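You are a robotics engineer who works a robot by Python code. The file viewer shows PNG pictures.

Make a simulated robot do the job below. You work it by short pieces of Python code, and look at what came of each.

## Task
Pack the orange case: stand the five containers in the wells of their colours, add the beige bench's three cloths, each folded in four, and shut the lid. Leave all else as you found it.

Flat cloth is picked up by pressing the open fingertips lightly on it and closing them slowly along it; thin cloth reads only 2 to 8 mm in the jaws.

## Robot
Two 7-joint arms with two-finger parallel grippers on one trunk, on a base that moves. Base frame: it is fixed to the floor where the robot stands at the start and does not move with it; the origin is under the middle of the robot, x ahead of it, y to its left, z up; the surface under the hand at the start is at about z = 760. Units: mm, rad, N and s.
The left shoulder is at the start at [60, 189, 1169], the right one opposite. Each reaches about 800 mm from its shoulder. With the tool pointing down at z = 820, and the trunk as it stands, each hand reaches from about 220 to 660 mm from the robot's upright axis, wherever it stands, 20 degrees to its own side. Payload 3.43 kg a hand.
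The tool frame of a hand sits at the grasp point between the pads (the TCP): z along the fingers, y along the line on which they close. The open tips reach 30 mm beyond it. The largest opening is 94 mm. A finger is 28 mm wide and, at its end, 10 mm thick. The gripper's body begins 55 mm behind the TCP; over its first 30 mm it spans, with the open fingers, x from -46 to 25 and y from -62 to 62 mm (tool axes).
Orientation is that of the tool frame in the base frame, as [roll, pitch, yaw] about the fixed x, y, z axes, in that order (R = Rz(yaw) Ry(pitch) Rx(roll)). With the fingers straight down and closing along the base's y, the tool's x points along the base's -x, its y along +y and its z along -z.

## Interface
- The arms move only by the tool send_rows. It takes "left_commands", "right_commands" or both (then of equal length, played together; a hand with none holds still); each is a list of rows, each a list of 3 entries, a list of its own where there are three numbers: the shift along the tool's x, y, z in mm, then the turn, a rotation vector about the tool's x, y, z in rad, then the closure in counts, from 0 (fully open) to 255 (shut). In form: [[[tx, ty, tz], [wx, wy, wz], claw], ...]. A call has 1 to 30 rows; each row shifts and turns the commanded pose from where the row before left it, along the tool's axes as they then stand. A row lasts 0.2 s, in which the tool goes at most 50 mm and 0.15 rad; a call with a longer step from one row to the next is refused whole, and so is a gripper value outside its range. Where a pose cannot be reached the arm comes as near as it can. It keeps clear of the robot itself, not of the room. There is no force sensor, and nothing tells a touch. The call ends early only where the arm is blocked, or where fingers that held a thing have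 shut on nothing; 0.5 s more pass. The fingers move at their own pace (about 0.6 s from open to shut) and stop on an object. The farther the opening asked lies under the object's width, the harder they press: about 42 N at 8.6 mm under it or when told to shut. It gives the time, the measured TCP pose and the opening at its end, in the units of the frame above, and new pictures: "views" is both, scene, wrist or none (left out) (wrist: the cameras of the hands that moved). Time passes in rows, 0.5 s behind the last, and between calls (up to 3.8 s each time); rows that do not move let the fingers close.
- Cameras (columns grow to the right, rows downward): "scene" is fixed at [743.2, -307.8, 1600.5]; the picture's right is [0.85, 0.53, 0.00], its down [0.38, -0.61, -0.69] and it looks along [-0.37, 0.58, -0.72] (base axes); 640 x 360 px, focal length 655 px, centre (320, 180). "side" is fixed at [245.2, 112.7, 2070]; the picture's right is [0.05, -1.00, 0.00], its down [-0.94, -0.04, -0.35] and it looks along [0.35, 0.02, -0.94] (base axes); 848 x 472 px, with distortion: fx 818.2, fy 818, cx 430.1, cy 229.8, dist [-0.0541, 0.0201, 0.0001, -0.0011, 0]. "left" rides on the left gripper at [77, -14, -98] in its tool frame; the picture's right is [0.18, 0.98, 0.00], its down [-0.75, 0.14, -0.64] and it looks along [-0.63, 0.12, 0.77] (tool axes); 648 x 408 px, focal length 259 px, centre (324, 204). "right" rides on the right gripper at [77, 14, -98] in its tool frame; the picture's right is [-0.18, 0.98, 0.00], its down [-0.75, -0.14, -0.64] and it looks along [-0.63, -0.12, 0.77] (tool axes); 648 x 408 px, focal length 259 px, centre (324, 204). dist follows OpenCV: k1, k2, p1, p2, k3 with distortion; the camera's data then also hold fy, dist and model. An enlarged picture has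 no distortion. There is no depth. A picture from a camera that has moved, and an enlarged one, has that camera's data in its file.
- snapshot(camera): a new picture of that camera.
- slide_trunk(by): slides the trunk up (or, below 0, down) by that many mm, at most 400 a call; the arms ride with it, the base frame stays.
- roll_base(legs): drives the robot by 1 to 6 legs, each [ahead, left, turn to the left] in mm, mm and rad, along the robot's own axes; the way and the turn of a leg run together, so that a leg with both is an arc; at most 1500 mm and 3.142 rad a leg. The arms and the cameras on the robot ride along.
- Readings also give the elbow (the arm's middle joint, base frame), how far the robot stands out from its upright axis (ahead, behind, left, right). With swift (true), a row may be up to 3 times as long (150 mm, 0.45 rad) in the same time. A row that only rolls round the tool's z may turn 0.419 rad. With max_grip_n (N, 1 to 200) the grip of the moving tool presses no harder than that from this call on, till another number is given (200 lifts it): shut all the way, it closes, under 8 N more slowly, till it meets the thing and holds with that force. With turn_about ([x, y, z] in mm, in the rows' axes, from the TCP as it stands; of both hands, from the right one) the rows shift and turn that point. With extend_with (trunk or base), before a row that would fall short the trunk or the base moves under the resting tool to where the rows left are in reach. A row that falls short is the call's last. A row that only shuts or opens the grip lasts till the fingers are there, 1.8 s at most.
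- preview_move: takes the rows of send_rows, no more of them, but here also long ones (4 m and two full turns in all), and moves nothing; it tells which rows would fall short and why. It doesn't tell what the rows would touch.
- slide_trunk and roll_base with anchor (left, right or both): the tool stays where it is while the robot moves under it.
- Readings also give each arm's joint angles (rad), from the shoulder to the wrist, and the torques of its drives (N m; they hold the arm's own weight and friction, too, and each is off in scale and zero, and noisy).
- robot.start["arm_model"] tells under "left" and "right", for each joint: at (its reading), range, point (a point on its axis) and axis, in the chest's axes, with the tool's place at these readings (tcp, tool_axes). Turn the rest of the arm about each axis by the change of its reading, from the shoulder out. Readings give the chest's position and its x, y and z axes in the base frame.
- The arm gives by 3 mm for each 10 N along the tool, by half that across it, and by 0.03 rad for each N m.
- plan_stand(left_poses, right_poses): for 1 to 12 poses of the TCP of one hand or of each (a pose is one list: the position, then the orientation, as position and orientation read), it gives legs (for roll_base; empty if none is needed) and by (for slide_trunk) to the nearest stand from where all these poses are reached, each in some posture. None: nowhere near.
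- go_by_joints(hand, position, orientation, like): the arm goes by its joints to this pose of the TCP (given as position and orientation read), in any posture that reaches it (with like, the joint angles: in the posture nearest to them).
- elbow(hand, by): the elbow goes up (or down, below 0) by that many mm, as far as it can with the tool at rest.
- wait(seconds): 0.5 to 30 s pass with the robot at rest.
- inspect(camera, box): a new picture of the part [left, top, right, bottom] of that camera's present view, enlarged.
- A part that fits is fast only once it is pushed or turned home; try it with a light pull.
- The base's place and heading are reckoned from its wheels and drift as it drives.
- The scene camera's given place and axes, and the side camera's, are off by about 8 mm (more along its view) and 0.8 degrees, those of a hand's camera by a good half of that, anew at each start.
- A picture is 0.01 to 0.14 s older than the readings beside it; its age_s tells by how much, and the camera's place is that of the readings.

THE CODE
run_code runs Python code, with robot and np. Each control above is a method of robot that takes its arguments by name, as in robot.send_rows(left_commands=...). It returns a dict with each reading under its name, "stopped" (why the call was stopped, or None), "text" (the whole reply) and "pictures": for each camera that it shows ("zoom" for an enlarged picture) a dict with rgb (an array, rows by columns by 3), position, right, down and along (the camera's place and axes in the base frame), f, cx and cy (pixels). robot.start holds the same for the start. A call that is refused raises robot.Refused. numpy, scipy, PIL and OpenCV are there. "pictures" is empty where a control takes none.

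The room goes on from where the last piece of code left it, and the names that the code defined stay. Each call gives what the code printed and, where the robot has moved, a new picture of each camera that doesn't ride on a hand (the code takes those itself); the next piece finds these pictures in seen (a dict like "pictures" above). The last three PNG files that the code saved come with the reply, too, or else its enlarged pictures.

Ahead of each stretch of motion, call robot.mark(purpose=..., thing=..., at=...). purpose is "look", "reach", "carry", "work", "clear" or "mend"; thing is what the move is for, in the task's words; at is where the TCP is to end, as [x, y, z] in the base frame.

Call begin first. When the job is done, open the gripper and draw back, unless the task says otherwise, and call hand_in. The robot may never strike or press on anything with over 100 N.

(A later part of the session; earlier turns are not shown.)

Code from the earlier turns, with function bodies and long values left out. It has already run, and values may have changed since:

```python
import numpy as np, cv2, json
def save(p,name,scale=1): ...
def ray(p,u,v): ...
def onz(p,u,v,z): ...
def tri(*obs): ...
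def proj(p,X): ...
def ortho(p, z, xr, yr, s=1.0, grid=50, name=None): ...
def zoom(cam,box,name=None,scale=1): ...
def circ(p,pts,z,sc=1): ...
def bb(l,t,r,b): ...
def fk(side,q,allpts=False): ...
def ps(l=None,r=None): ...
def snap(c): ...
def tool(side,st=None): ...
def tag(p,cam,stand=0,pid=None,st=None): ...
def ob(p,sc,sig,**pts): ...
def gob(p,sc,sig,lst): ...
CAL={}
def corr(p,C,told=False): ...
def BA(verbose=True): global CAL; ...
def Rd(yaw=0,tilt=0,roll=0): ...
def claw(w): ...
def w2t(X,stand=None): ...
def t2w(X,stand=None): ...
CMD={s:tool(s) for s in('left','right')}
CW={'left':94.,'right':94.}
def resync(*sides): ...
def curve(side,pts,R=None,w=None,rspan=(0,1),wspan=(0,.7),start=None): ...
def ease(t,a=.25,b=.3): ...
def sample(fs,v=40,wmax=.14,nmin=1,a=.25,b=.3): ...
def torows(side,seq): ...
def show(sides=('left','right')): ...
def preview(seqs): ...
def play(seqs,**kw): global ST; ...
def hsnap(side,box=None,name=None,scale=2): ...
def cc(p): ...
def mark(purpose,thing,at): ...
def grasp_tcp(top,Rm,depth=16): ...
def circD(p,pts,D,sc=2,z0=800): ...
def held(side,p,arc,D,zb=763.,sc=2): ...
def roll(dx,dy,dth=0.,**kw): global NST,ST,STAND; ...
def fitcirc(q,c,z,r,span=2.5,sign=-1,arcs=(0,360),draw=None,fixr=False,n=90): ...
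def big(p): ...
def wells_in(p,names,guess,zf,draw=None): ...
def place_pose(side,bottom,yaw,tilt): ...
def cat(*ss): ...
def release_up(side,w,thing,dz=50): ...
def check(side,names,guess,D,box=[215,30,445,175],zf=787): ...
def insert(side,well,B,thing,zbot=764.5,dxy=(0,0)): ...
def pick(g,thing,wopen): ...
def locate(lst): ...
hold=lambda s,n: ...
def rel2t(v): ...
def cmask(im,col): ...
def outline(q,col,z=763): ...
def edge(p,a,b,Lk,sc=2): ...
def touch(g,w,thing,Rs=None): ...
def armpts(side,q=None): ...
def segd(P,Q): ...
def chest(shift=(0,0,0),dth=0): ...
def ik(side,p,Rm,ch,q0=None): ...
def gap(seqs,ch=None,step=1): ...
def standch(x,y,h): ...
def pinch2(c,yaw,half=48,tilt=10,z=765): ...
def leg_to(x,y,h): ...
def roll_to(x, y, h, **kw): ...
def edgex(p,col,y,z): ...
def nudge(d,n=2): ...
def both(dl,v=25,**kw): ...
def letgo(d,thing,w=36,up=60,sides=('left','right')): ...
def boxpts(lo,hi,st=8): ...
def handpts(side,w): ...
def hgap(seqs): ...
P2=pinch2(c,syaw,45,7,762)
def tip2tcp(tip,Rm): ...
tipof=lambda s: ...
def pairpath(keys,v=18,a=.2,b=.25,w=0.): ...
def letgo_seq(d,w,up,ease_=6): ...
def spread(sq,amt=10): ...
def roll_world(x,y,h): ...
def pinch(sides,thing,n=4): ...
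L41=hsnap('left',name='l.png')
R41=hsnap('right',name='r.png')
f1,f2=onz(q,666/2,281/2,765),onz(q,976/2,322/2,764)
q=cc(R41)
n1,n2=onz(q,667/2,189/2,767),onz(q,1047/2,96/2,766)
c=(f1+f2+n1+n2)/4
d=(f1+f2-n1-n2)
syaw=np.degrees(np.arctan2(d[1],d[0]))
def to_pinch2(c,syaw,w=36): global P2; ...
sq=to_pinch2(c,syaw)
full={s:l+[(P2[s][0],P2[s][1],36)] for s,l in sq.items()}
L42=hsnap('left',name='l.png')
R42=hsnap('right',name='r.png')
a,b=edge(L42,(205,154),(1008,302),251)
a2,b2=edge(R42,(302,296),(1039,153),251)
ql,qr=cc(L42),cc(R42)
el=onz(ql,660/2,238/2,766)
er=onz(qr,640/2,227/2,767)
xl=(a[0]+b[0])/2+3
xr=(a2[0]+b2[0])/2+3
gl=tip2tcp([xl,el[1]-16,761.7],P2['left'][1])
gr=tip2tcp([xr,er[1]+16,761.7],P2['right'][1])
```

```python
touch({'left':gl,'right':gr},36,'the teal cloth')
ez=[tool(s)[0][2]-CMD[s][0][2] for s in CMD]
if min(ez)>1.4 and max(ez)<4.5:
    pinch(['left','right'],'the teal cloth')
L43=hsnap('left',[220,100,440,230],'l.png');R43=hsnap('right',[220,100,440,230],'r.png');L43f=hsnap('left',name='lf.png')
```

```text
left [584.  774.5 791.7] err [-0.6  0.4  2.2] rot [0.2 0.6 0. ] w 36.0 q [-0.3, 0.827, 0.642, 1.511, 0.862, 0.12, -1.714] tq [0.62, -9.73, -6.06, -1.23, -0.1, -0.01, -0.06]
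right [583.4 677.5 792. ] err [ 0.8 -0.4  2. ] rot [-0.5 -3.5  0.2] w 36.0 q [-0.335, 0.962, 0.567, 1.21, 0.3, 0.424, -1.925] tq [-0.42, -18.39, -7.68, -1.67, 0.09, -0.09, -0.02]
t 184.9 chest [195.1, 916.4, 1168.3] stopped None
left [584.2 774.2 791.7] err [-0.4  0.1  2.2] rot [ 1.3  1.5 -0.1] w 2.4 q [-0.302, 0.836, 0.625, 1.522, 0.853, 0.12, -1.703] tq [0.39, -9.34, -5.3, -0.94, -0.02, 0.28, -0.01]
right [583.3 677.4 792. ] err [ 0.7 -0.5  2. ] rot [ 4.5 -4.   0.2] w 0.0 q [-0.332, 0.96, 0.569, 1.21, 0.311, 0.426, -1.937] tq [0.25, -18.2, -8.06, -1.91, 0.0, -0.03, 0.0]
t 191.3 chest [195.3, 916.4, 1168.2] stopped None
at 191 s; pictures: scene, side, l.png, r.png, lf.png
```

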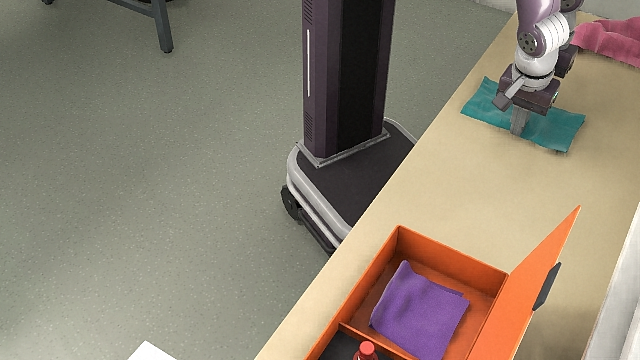

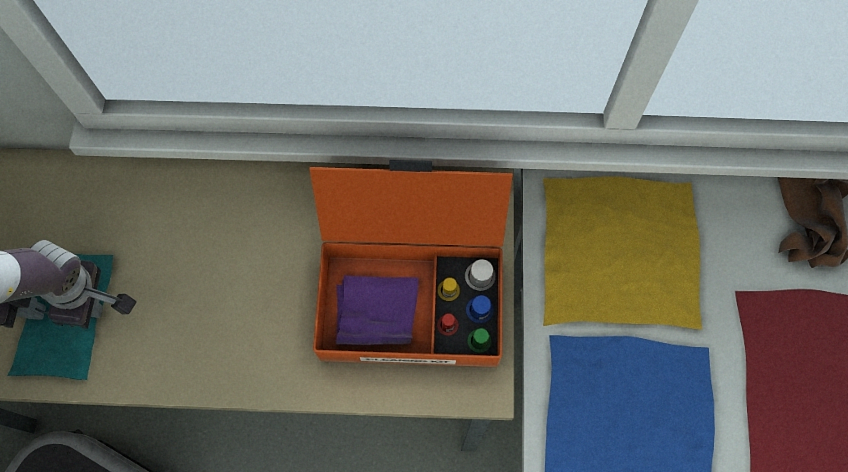

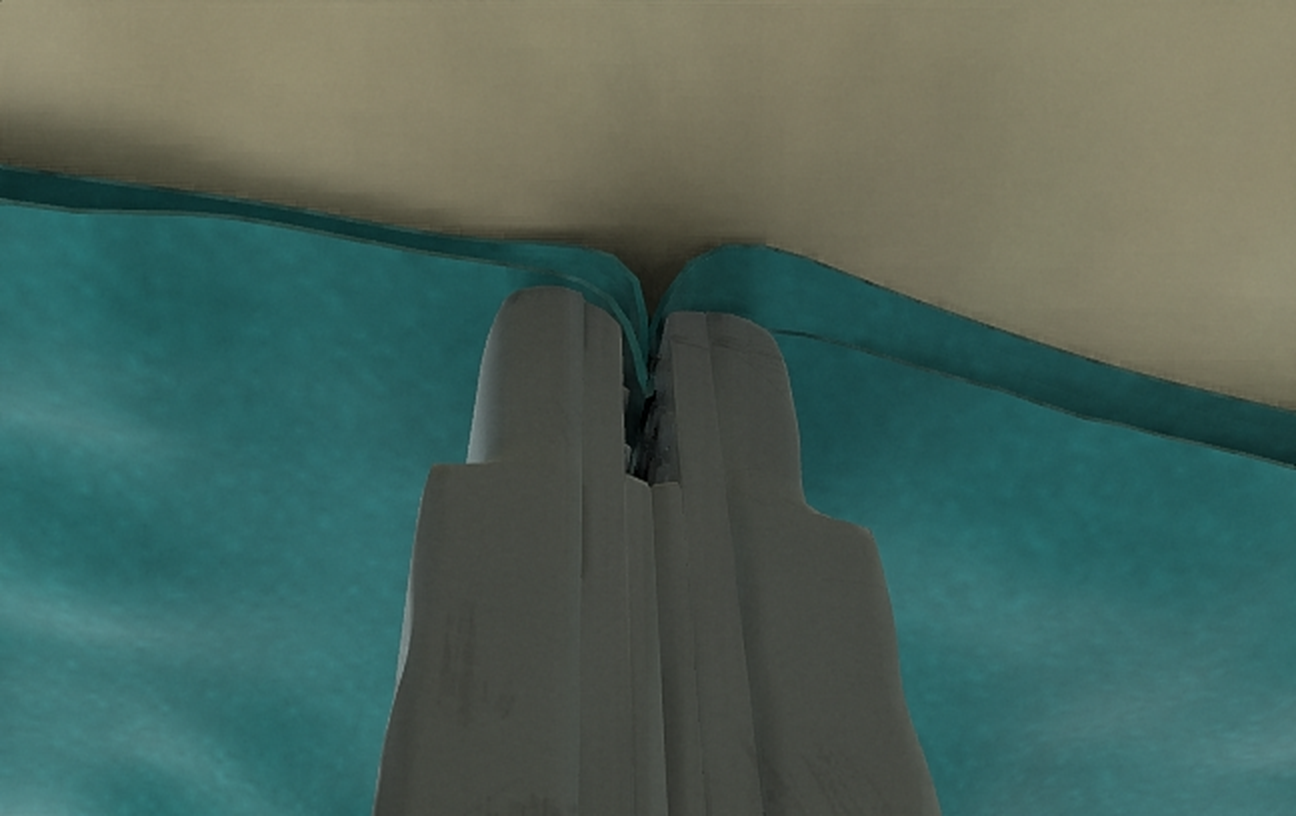

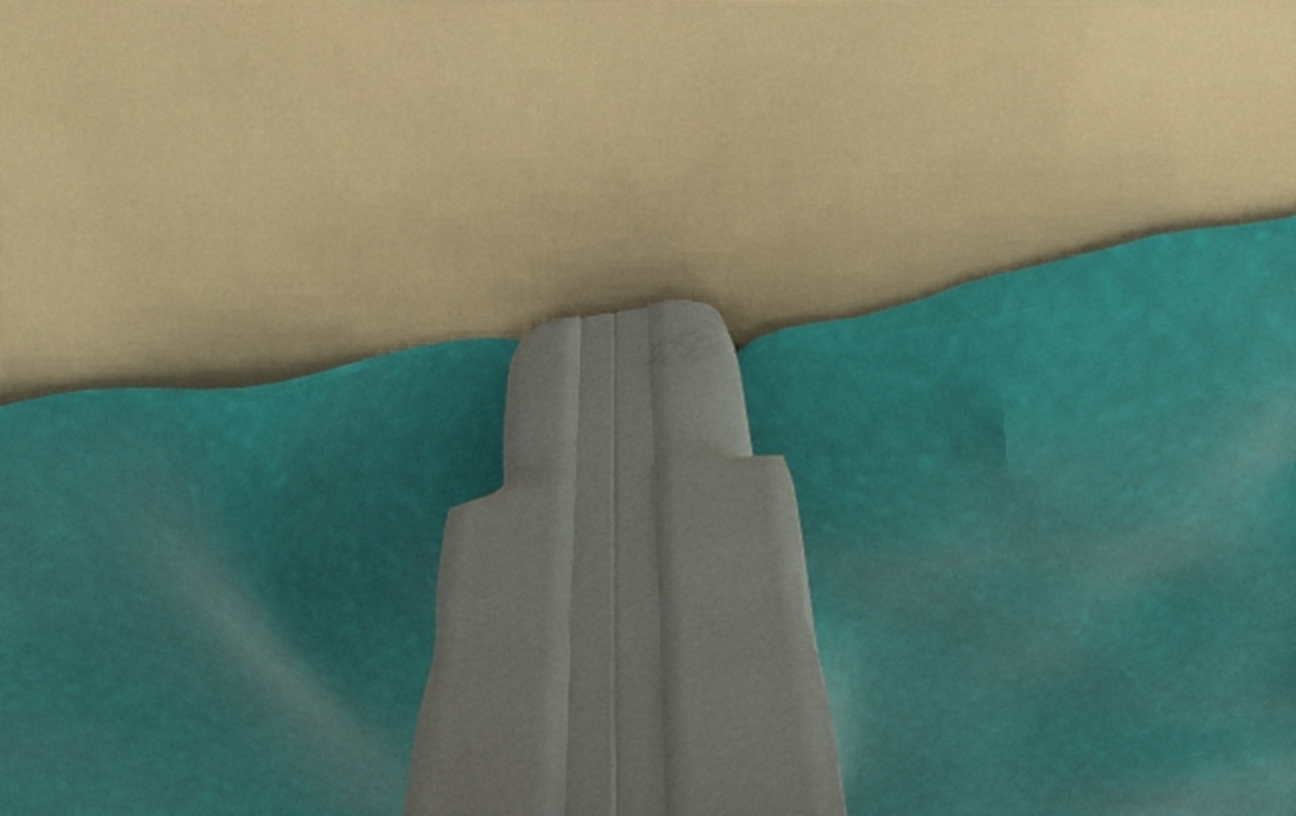

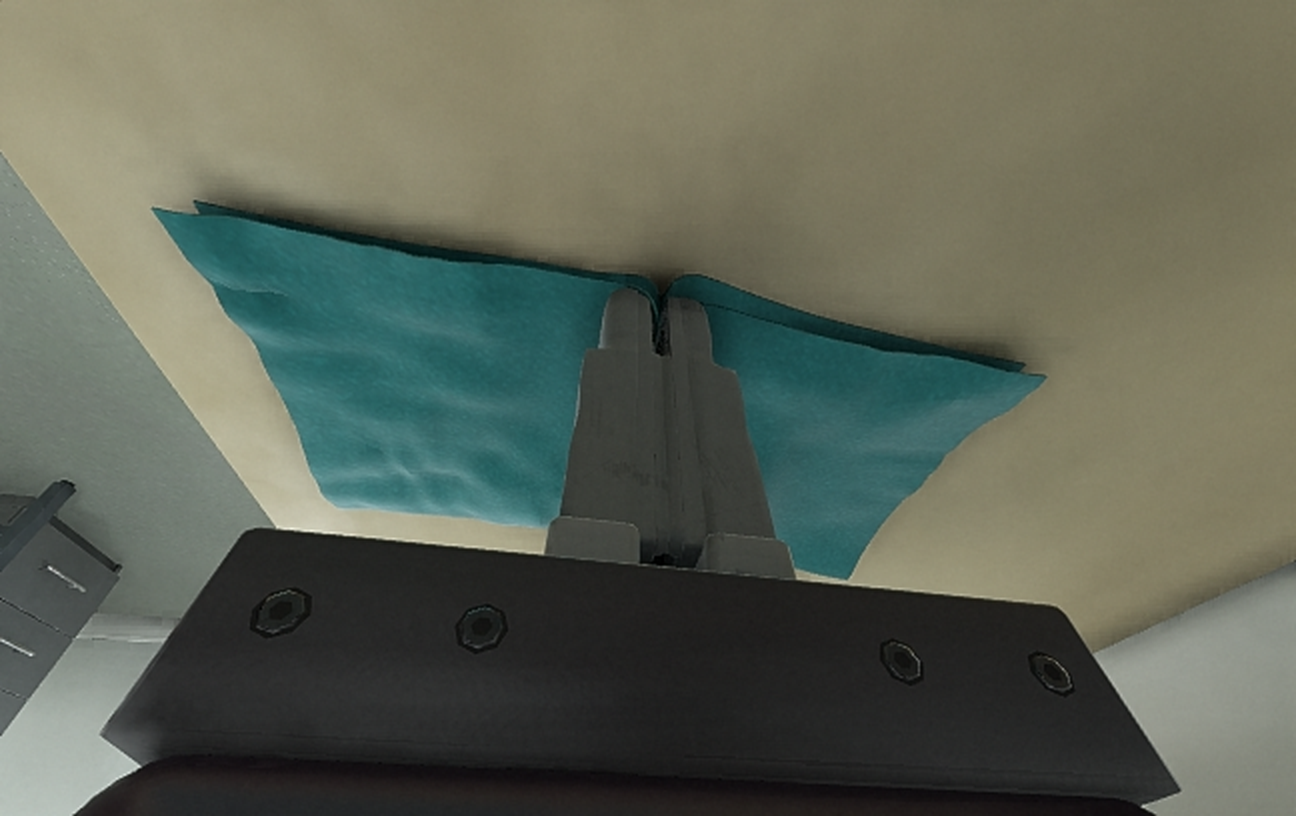

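```python
R43f=hsnap('right',name='r.png');z=zoom('scene',[450,70,600,165],'z1.png',2);z=zoom('side',[0,235,160,395],'z2.png',1.5)
q=cc(R43);print([onz(q,u_/2,v_/2,763) for u_,v_ in[(250,386),(480,338),(760,337),(1000,275)]],tool('right')[0]+tool('right')[1]@np.array([14,0,30]))
```

```text
[array([618.2, 662.9, 763. ]), array([594.8, 663.7, 763. ]), array([569., 671., 763.]), array([546.3, 670.2, 763. ])] [582.6 667.3 760.5]
at 191 s; pictures: r.png, z1.png, z2.png
```

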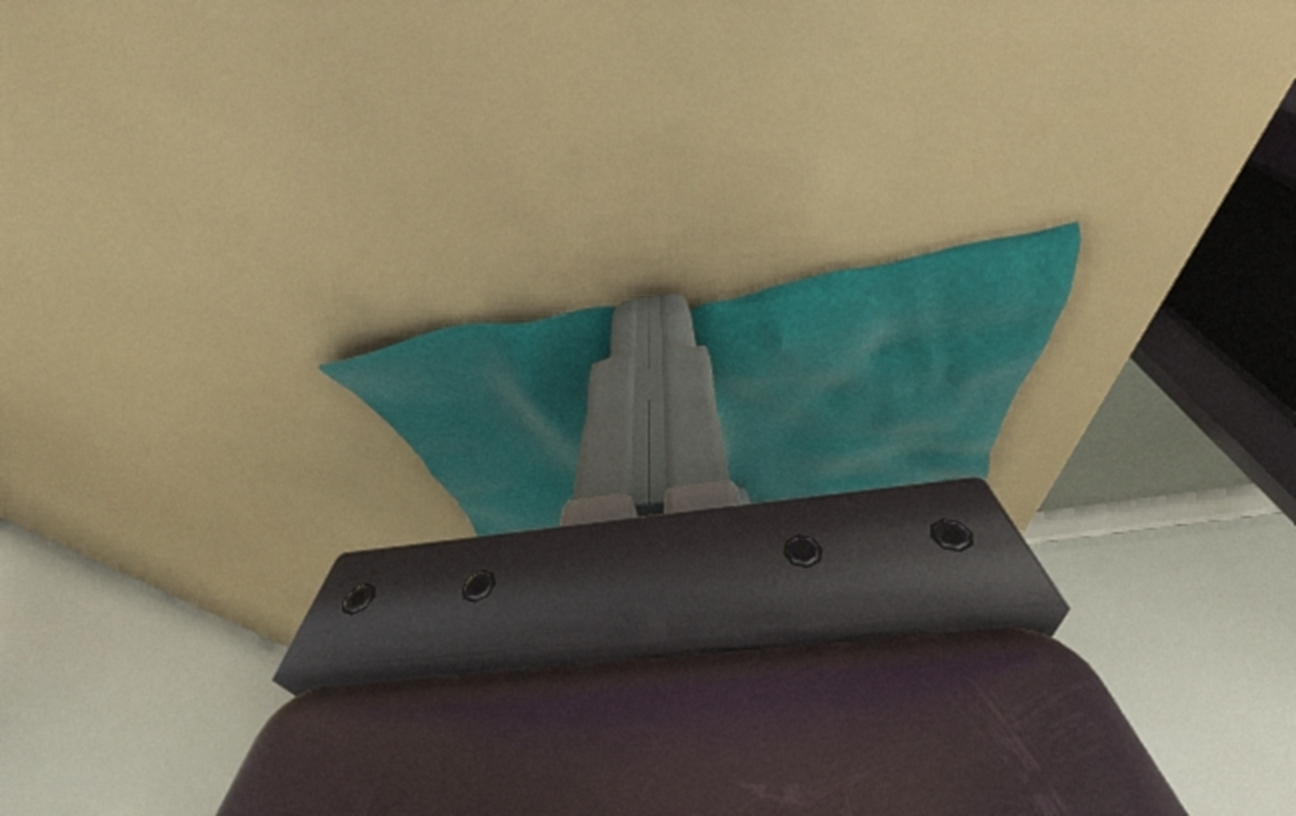

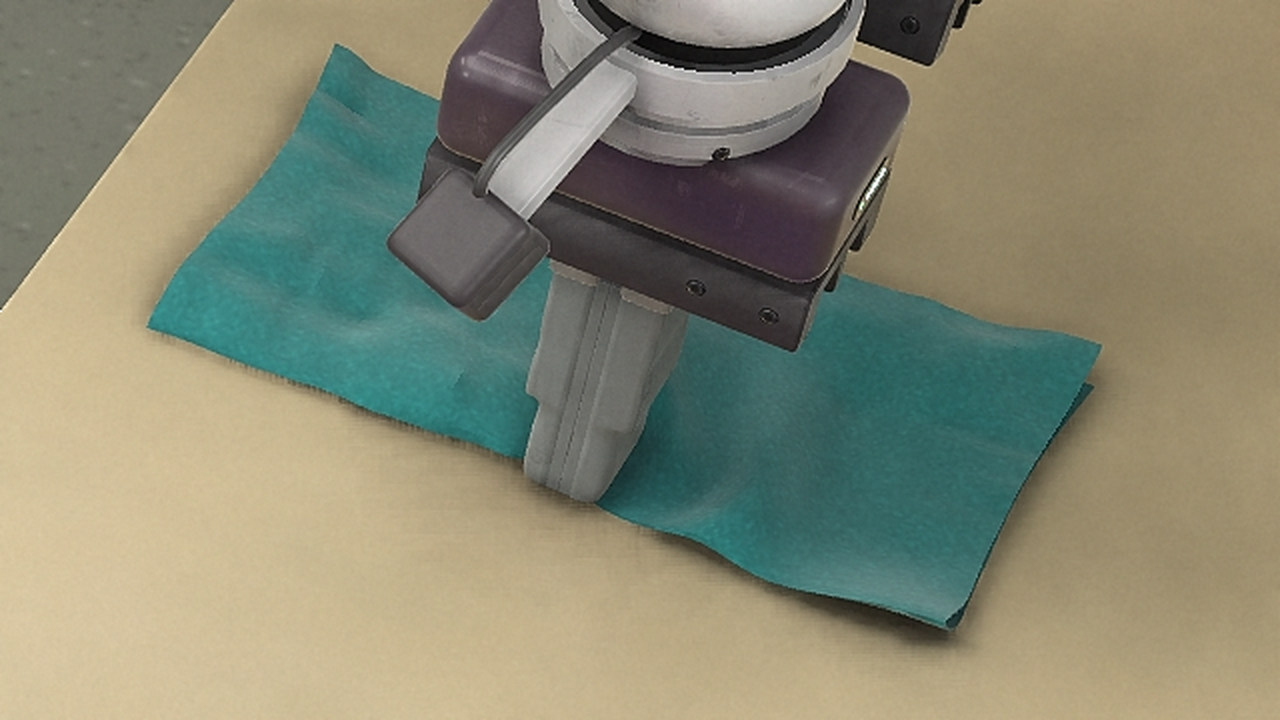

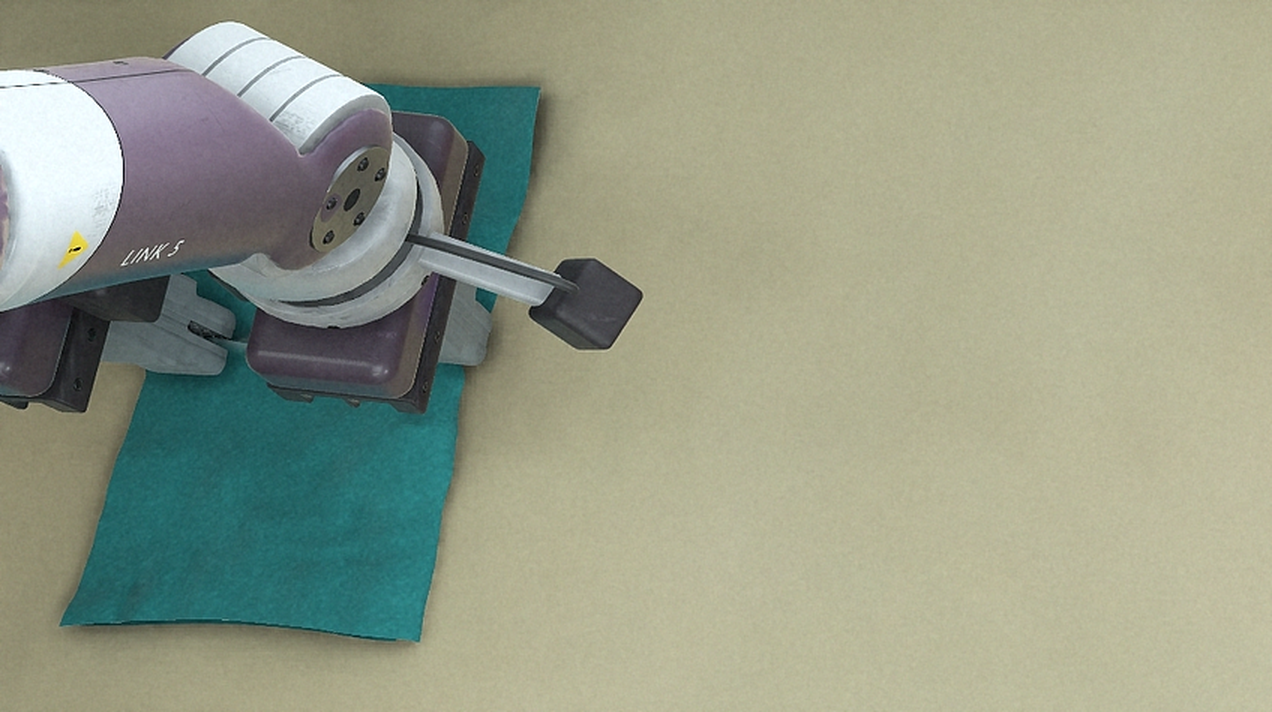

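```python
p0,Rm=CMD['right'];R8=Rd(syaw+90,8);tip=p0+30*Rm[:,2]+(0.6,8,0);g2=tip-30*R8[:,2];g2[2]=790.2
sq={'right':[(p0+(0,0,5),Rm,0.),(p0+(0,0,14),Rm,6.),(p0+(0,2,22),Rm,20.),(g2+(0,-2,25),R8,34.),(g2+(0,0,25),R8,38.)]}
hgap({'right':sq['right']+[(g2,R8,38)]})
mark('mend','the teal cloth',g2);play(sq)
R44=hsnap('right',[200,70,460,220],'r.png');z=zoom('scene',[450,70,600,165],'z1.png',2)
```

```text
hand gap 19 20 19 17 15 12
case gap 270 272 275 278 280 275
right [583.5 684.8 815.1] err [ 0.3 -0.6 -0.1] rot [-3.6  0.9 -1.2] w 38.1 q [-0.346, 0.888, 0.571, 1.257, 0.316, 0.45, -1.923] tq [-0.09, -20.06, -9.37, -2.48, 0.14, 0.01, -0.05]
t 192.6 chest [195.6, 916.2, 1168.2] stopped None
at 193 s; pictures: scene, side, r.png, z1.png
```

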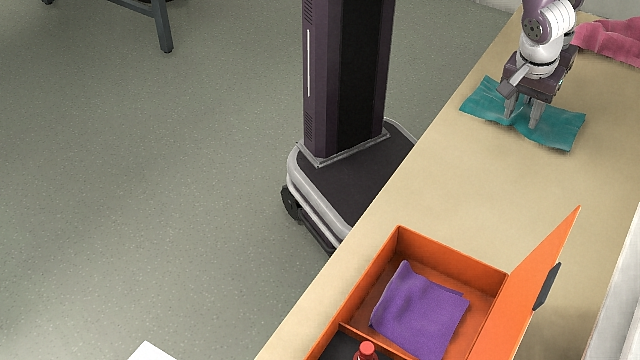

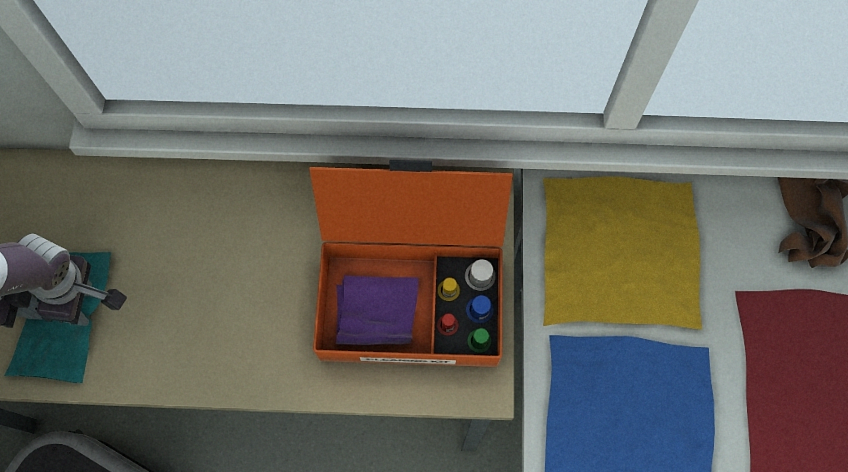

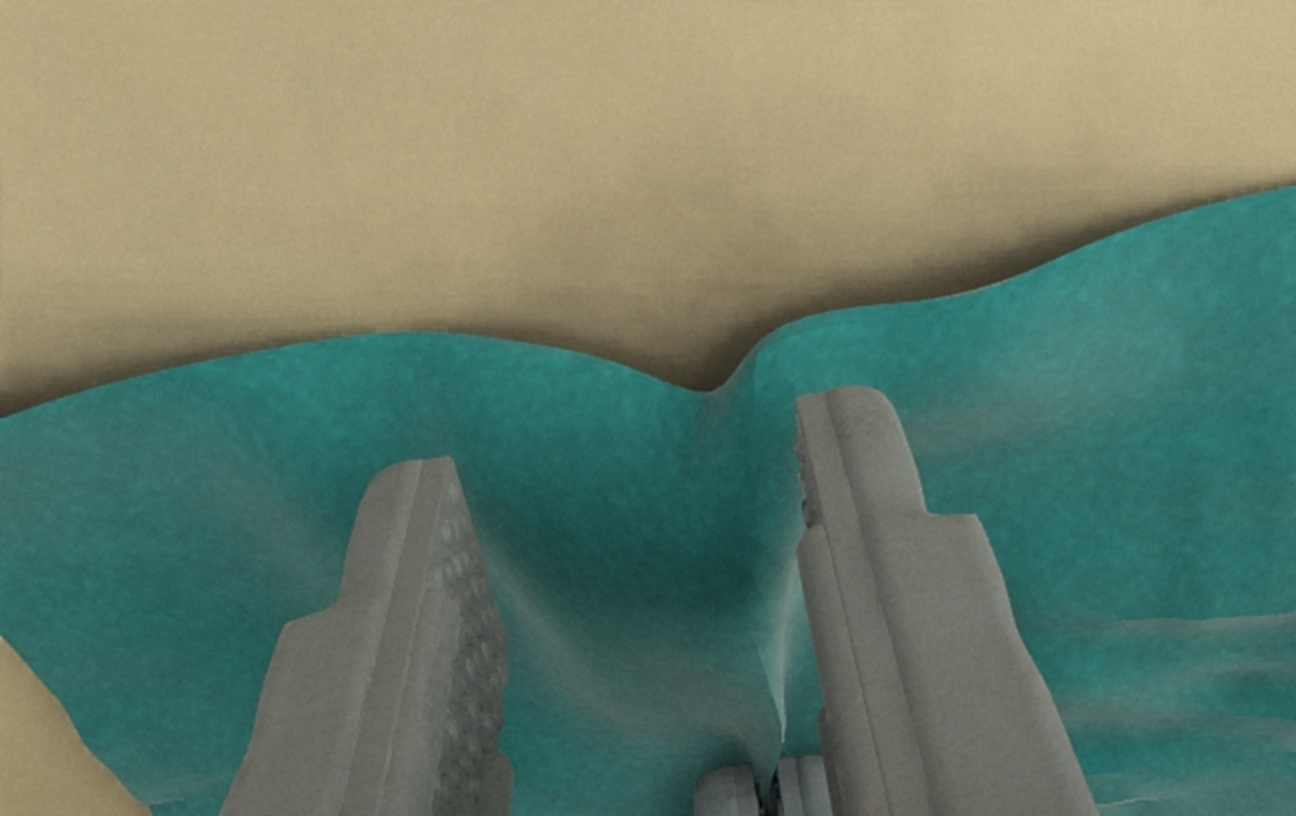

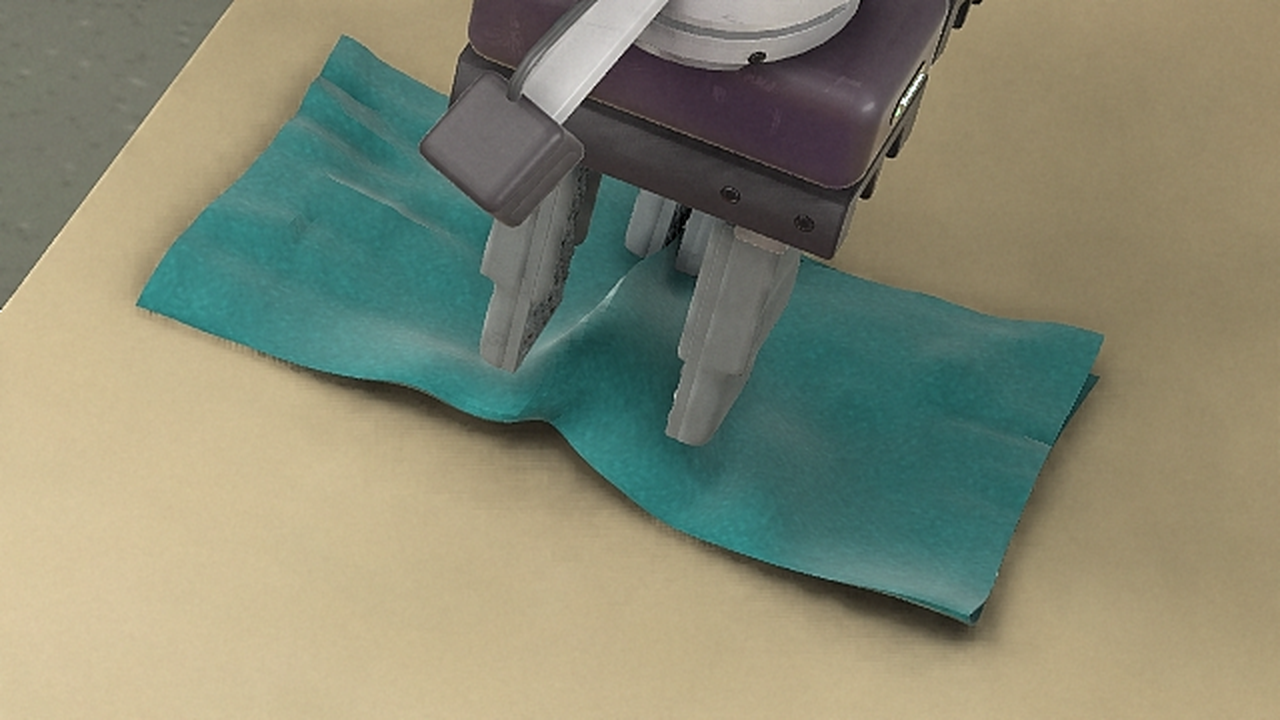

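```python
R44f=hsnap('right',name='r.png');SC44=tag(z,'scene');q=cc(R44)
print([onz(q,u_/2,v_/2,zz) for u_,v_,zz in[(410,331,764),(560,346,766),(705,391,775),(810,315,765),(960,293,769)]])
qs=corr(SC44,CAL);qw=corr(R44,CAL);print('hump',w2t(tri((qw,705/2,391/2),(qs,548/2,421/2))[0]))
print('corners',w2t(onz(qs,137/2,304/2,764)),w2t(onz(qs,972/2,622/2,765)),'finger',w2t(onz(qs,515/2,371/2,783)),w2t(onz(qs,668/2,433/2,783)))
t,Rm=tool('right');print('low corner',t+Rm@np.array([14,0,30]),'left tip',tipof('left'))
```

```text
[array([606.4, 666.9, 764. ]), array([589. , 672.8, 766. ]), array([572.5, 677.9, 775. ]), array([558.6, 677.7, 765. ]), array([541.3, 677.2, 769. ])]
hump [574.7 690.8 757. ]
corners [469.6 672.6 764. ] [689.5 663.7 765. ] finger [566.6 674.2 783. ] [606.8 671.1 783. ]
low corner [582.6 675.  783.5] left tip [584.3 770.5 759.7]
at 193 s; pictures: r.png
```

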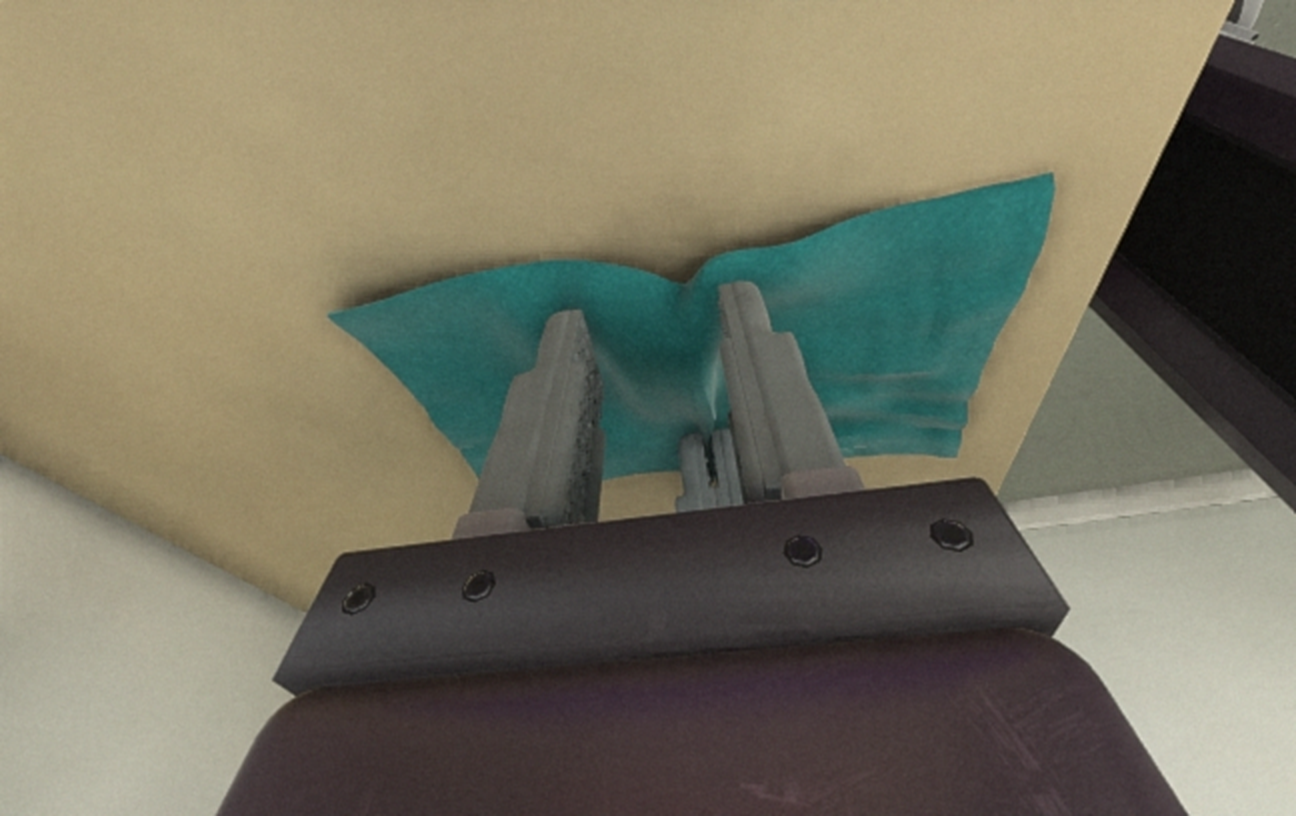

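```python
show()
print(CMD,CW)
```

```text
left [584.2 774.2 791.6] err [-0.4  0.1  2.1] rot [ 3.3  1.3 -0.1] w 2.4 q [-0.302, 0.836, 0.625, 1.522, 0.853, 0.12, -1.703] tq [0.26, -9.59, -5.36, -0.97, -0.01, 0.24, -0.06]
right [583.5 684.8 815.1] err [ 0.3 -0.6 -0.1] rot [-3.6  0.9 -1.2] w 38.1 q [-0.346, 0.888, 0.571, 1.257, 0.316, 0.45, -1.923] tq [-0.09, -20.06, -9.37, -2.48, 0.14, 0.01, -0.05]
t 192.6 chest [195.6, 916.2, 1168.2] stopped None
{'left': (array([584.6, 774.1, 789.5]), array([[ 0.1,  1. , -0. ],
       [ 1. , -0.1, -0.1],
       [-0.1,  0. , -1. ]])), 'right': (array([583.2, 685.4, 815.2]), array([[-0.1, -1. ,  0. ],
       [-1. ,  0.1,  0.1],
       [-0.1,  0. , -1. ]]))} {'left': 0.0, 'right': 38.0}
at 193 s; pictures: none, as the robot has not moved
```

```python
Ra=hsnap('right',None,'r.png',2);La=hsnap('left',None,'l.png',2)
sc=tag(snap('scene'),'scene');print(proj(corr(sc,CAL),t2w([584,730,770])))
u,v=proj(corr(sc,CAL),t2w([584,730,770]))[0]
Sz=tag(zoom('scene',(u-70,max(0,v-50),u+70,max(0,v-50)+90),'s.png',1.5),'scene')
np.set_printoptions(precision=2,suppress=True)
print(CMD['left'][1],CMD['right'][1])
```

```text
[[525.1 110.8]]
[[ 0.08  1.   -0.01]
 [ 0.99 -0.08 -0.12]
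 [-0.12  0.   -0.99]] [[-0.08 -1.    0.01]
 [-0.99  0.08  0.14]
 [-0.14  0.   -0.99]]
at 193 s; pictures: r.png, l.png, s.png
```

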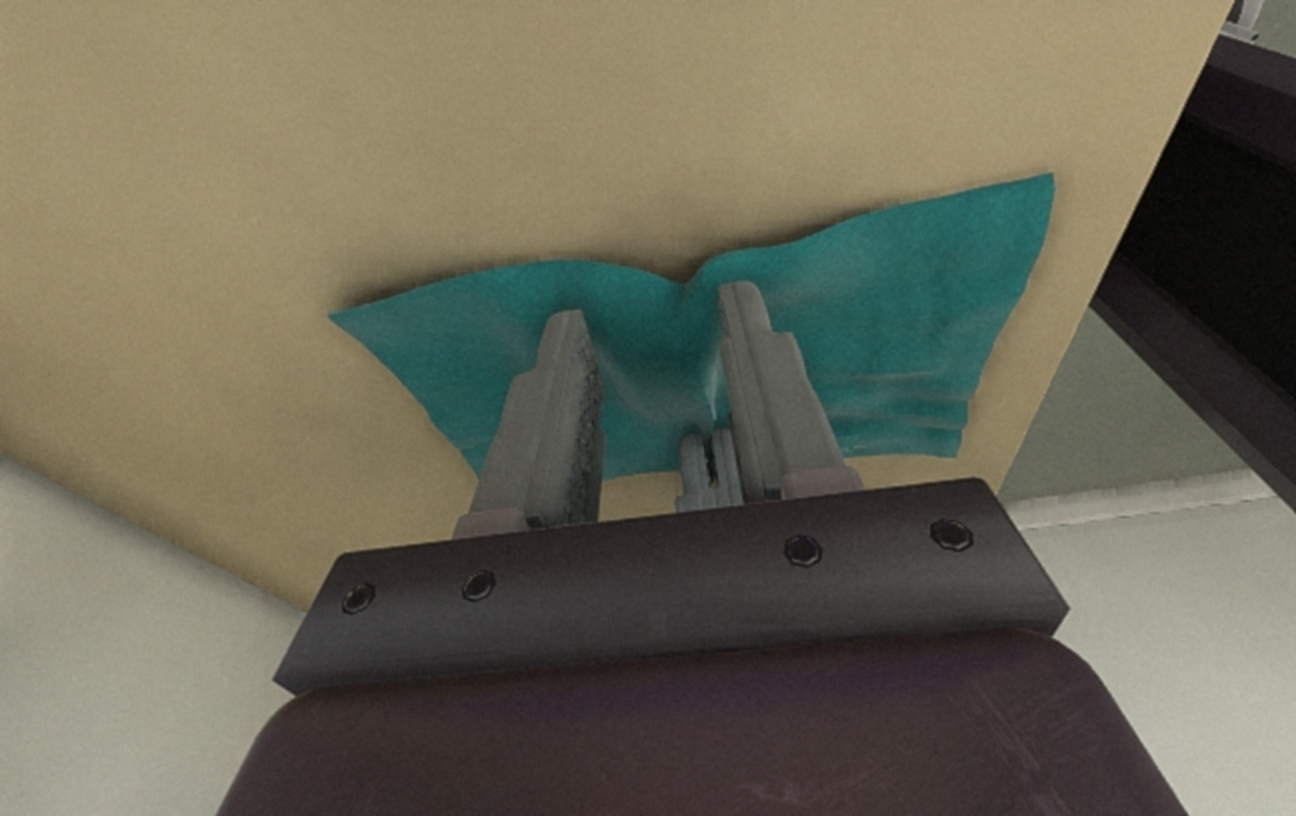

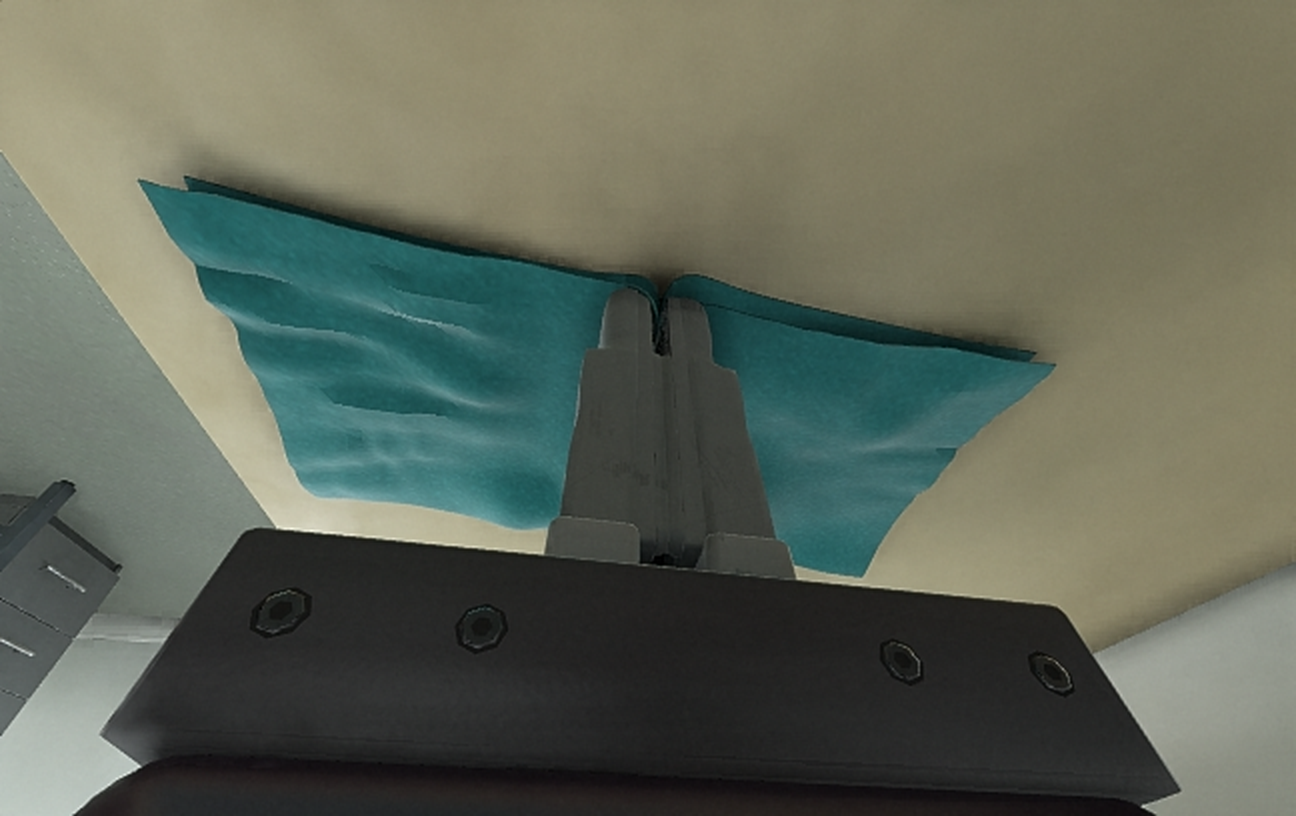

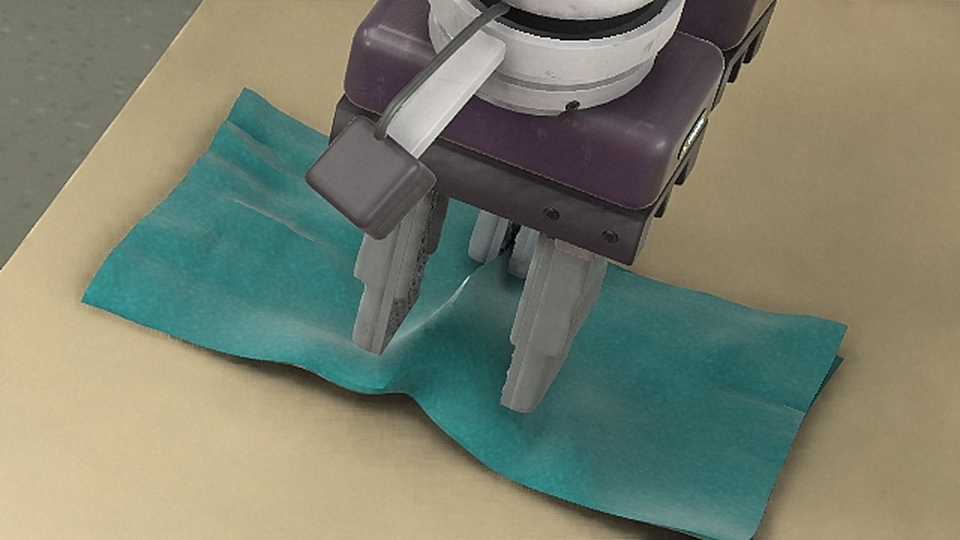

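```python
R12_=Rd(syaw+90,12.5);g3=tip2tcp((579,697.5,0),R12_);g3[2]=790.7;print(g3)
sq=sample({'right':curve('right',[g3+(0,0,16),g3+(0,0,4)],R12_,38,rspan=(0,.6))},v=10,b=.4)
sq['right']+=[(g3+(0,0,dz),R12_,38) for dz in(2,.7,0)]
hgap(sq);gap(sq);preview(sq)
```

```text
[578.46 691.03 790.7 ]
hand gap 15 14 13 13 13 13
case gap 278 274 273 273 272 272
arm gap 127 129 129 129 129 129 q [-0.3, 0.84, 0.64, 1.5, 0.86, 0.12, -1.71] [-0.32, 0.95, 0.62, 1.18, 0.5, 0.47, -2.12]
6 rows: every row is in reach
at 193 s; pictures: scene, side
```

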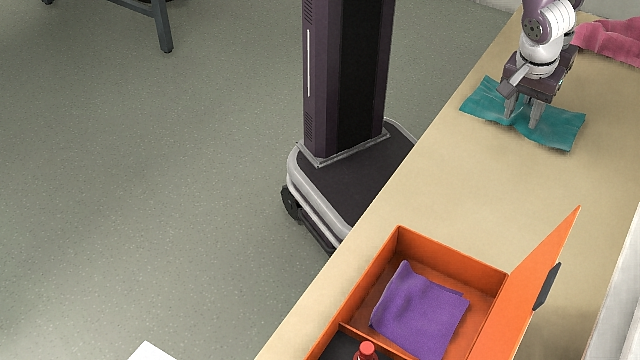

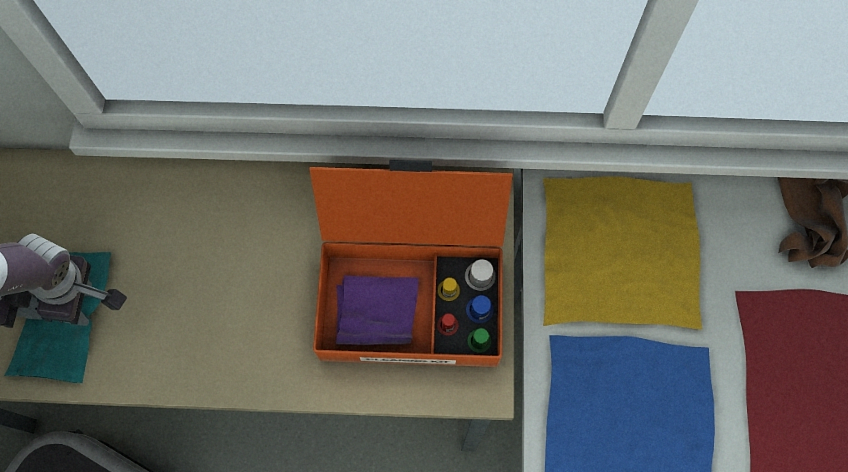

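```python
mark('mend','teal cloth',g3)
play(sq)
Rb=hsnap('right',None,'r.png',2)
u,v=proj(corr(sc,CAL),t2w([580,700,770]))[0]
Sz=tag(zoom('scene',(u-50,v-35,u+50,v+25),'s.png',1.5),'scene')
```

```text
right [578.8 690.8 793.1] err [ 0.34 -0.23  2.4 ] rot [-3.45 -3.23 -1.1 ] w 38.1 q [-0.321, 0.937, 0.616, 1.194, 0.499, 0.457, -2.119] tq [0.39, -15.36, -7.29, -1.82, -0.08, -0.13, 0.04]
t 193.9 chest [195.0, 916.3, 1168.3] stopped None
at 194 s; pictures: scene, side, r.png, s.png
```

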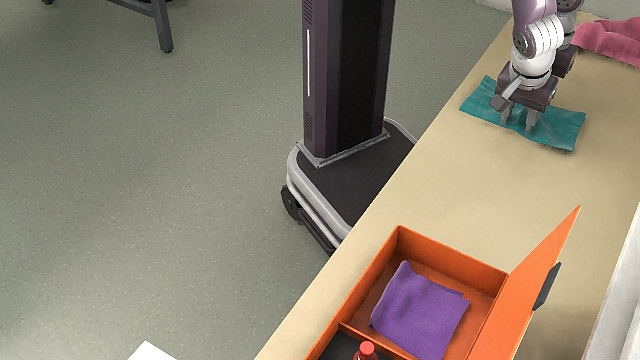

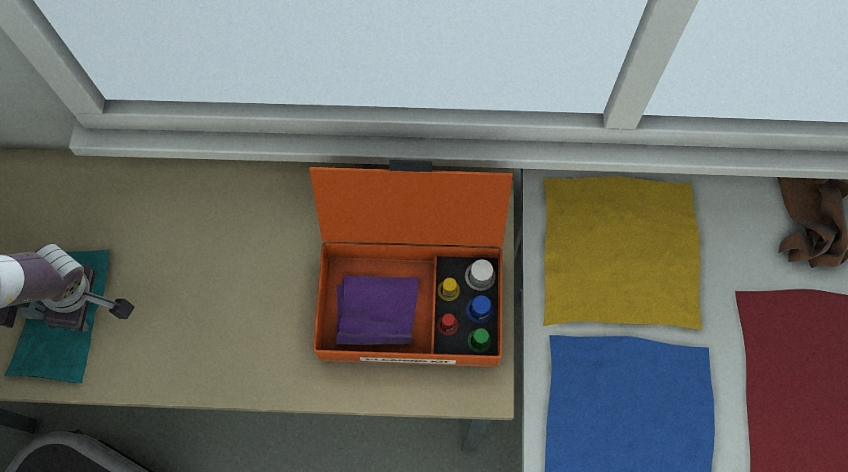

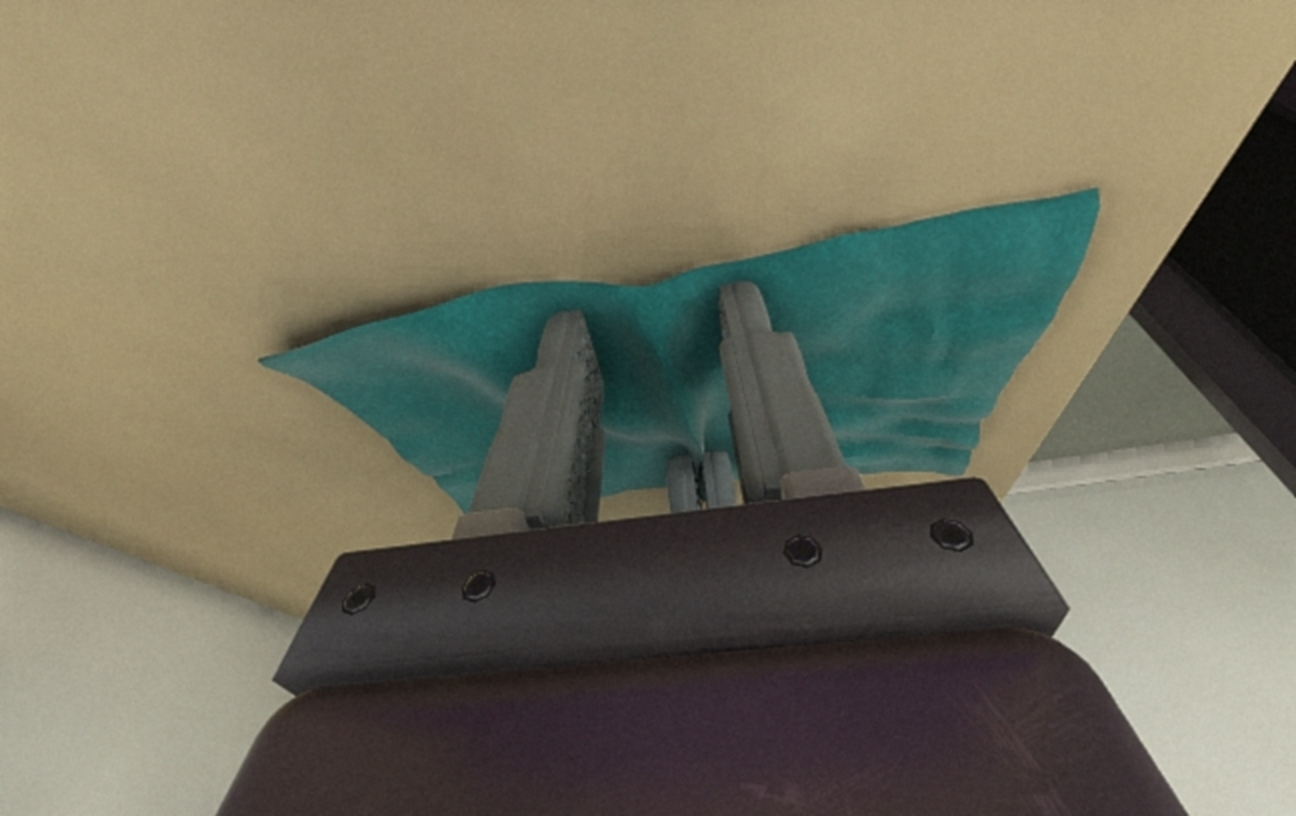

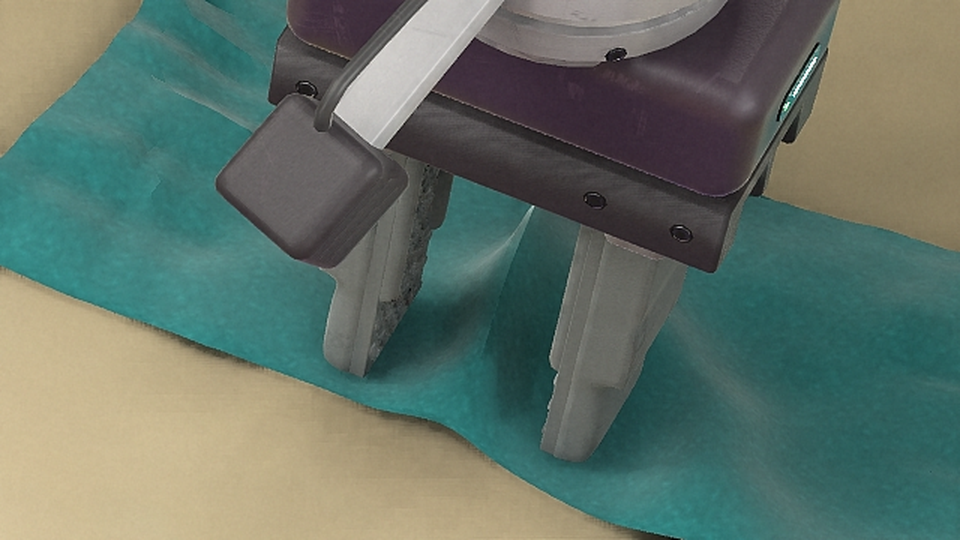

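```python
pinch(['right'],'teal cloth')
Rb=hsnap('right',None,'r.png',2)
Sz=tag(zoom('scene',(u-70,v-45,u+70,v+45),'s.png',1.5),'scene')
```

```text
right [579.2 690.3 793.2] err [ 0.74 -0.73  2.5 ] rot [ 1.37 -5.59 -2.55] w 3.3 q [-0.316, 0.937, 0.618, 1.19, 0.508, 0.463, -2.129] tq [0.0, -16.38, -7.28, -1.73, 0.01, -0.17, 0.0]
t 200.3 chest [194.8, 916.3, 1168.2] stopped None
at 200 s; pictures: scene, side, r.png, s.png
```

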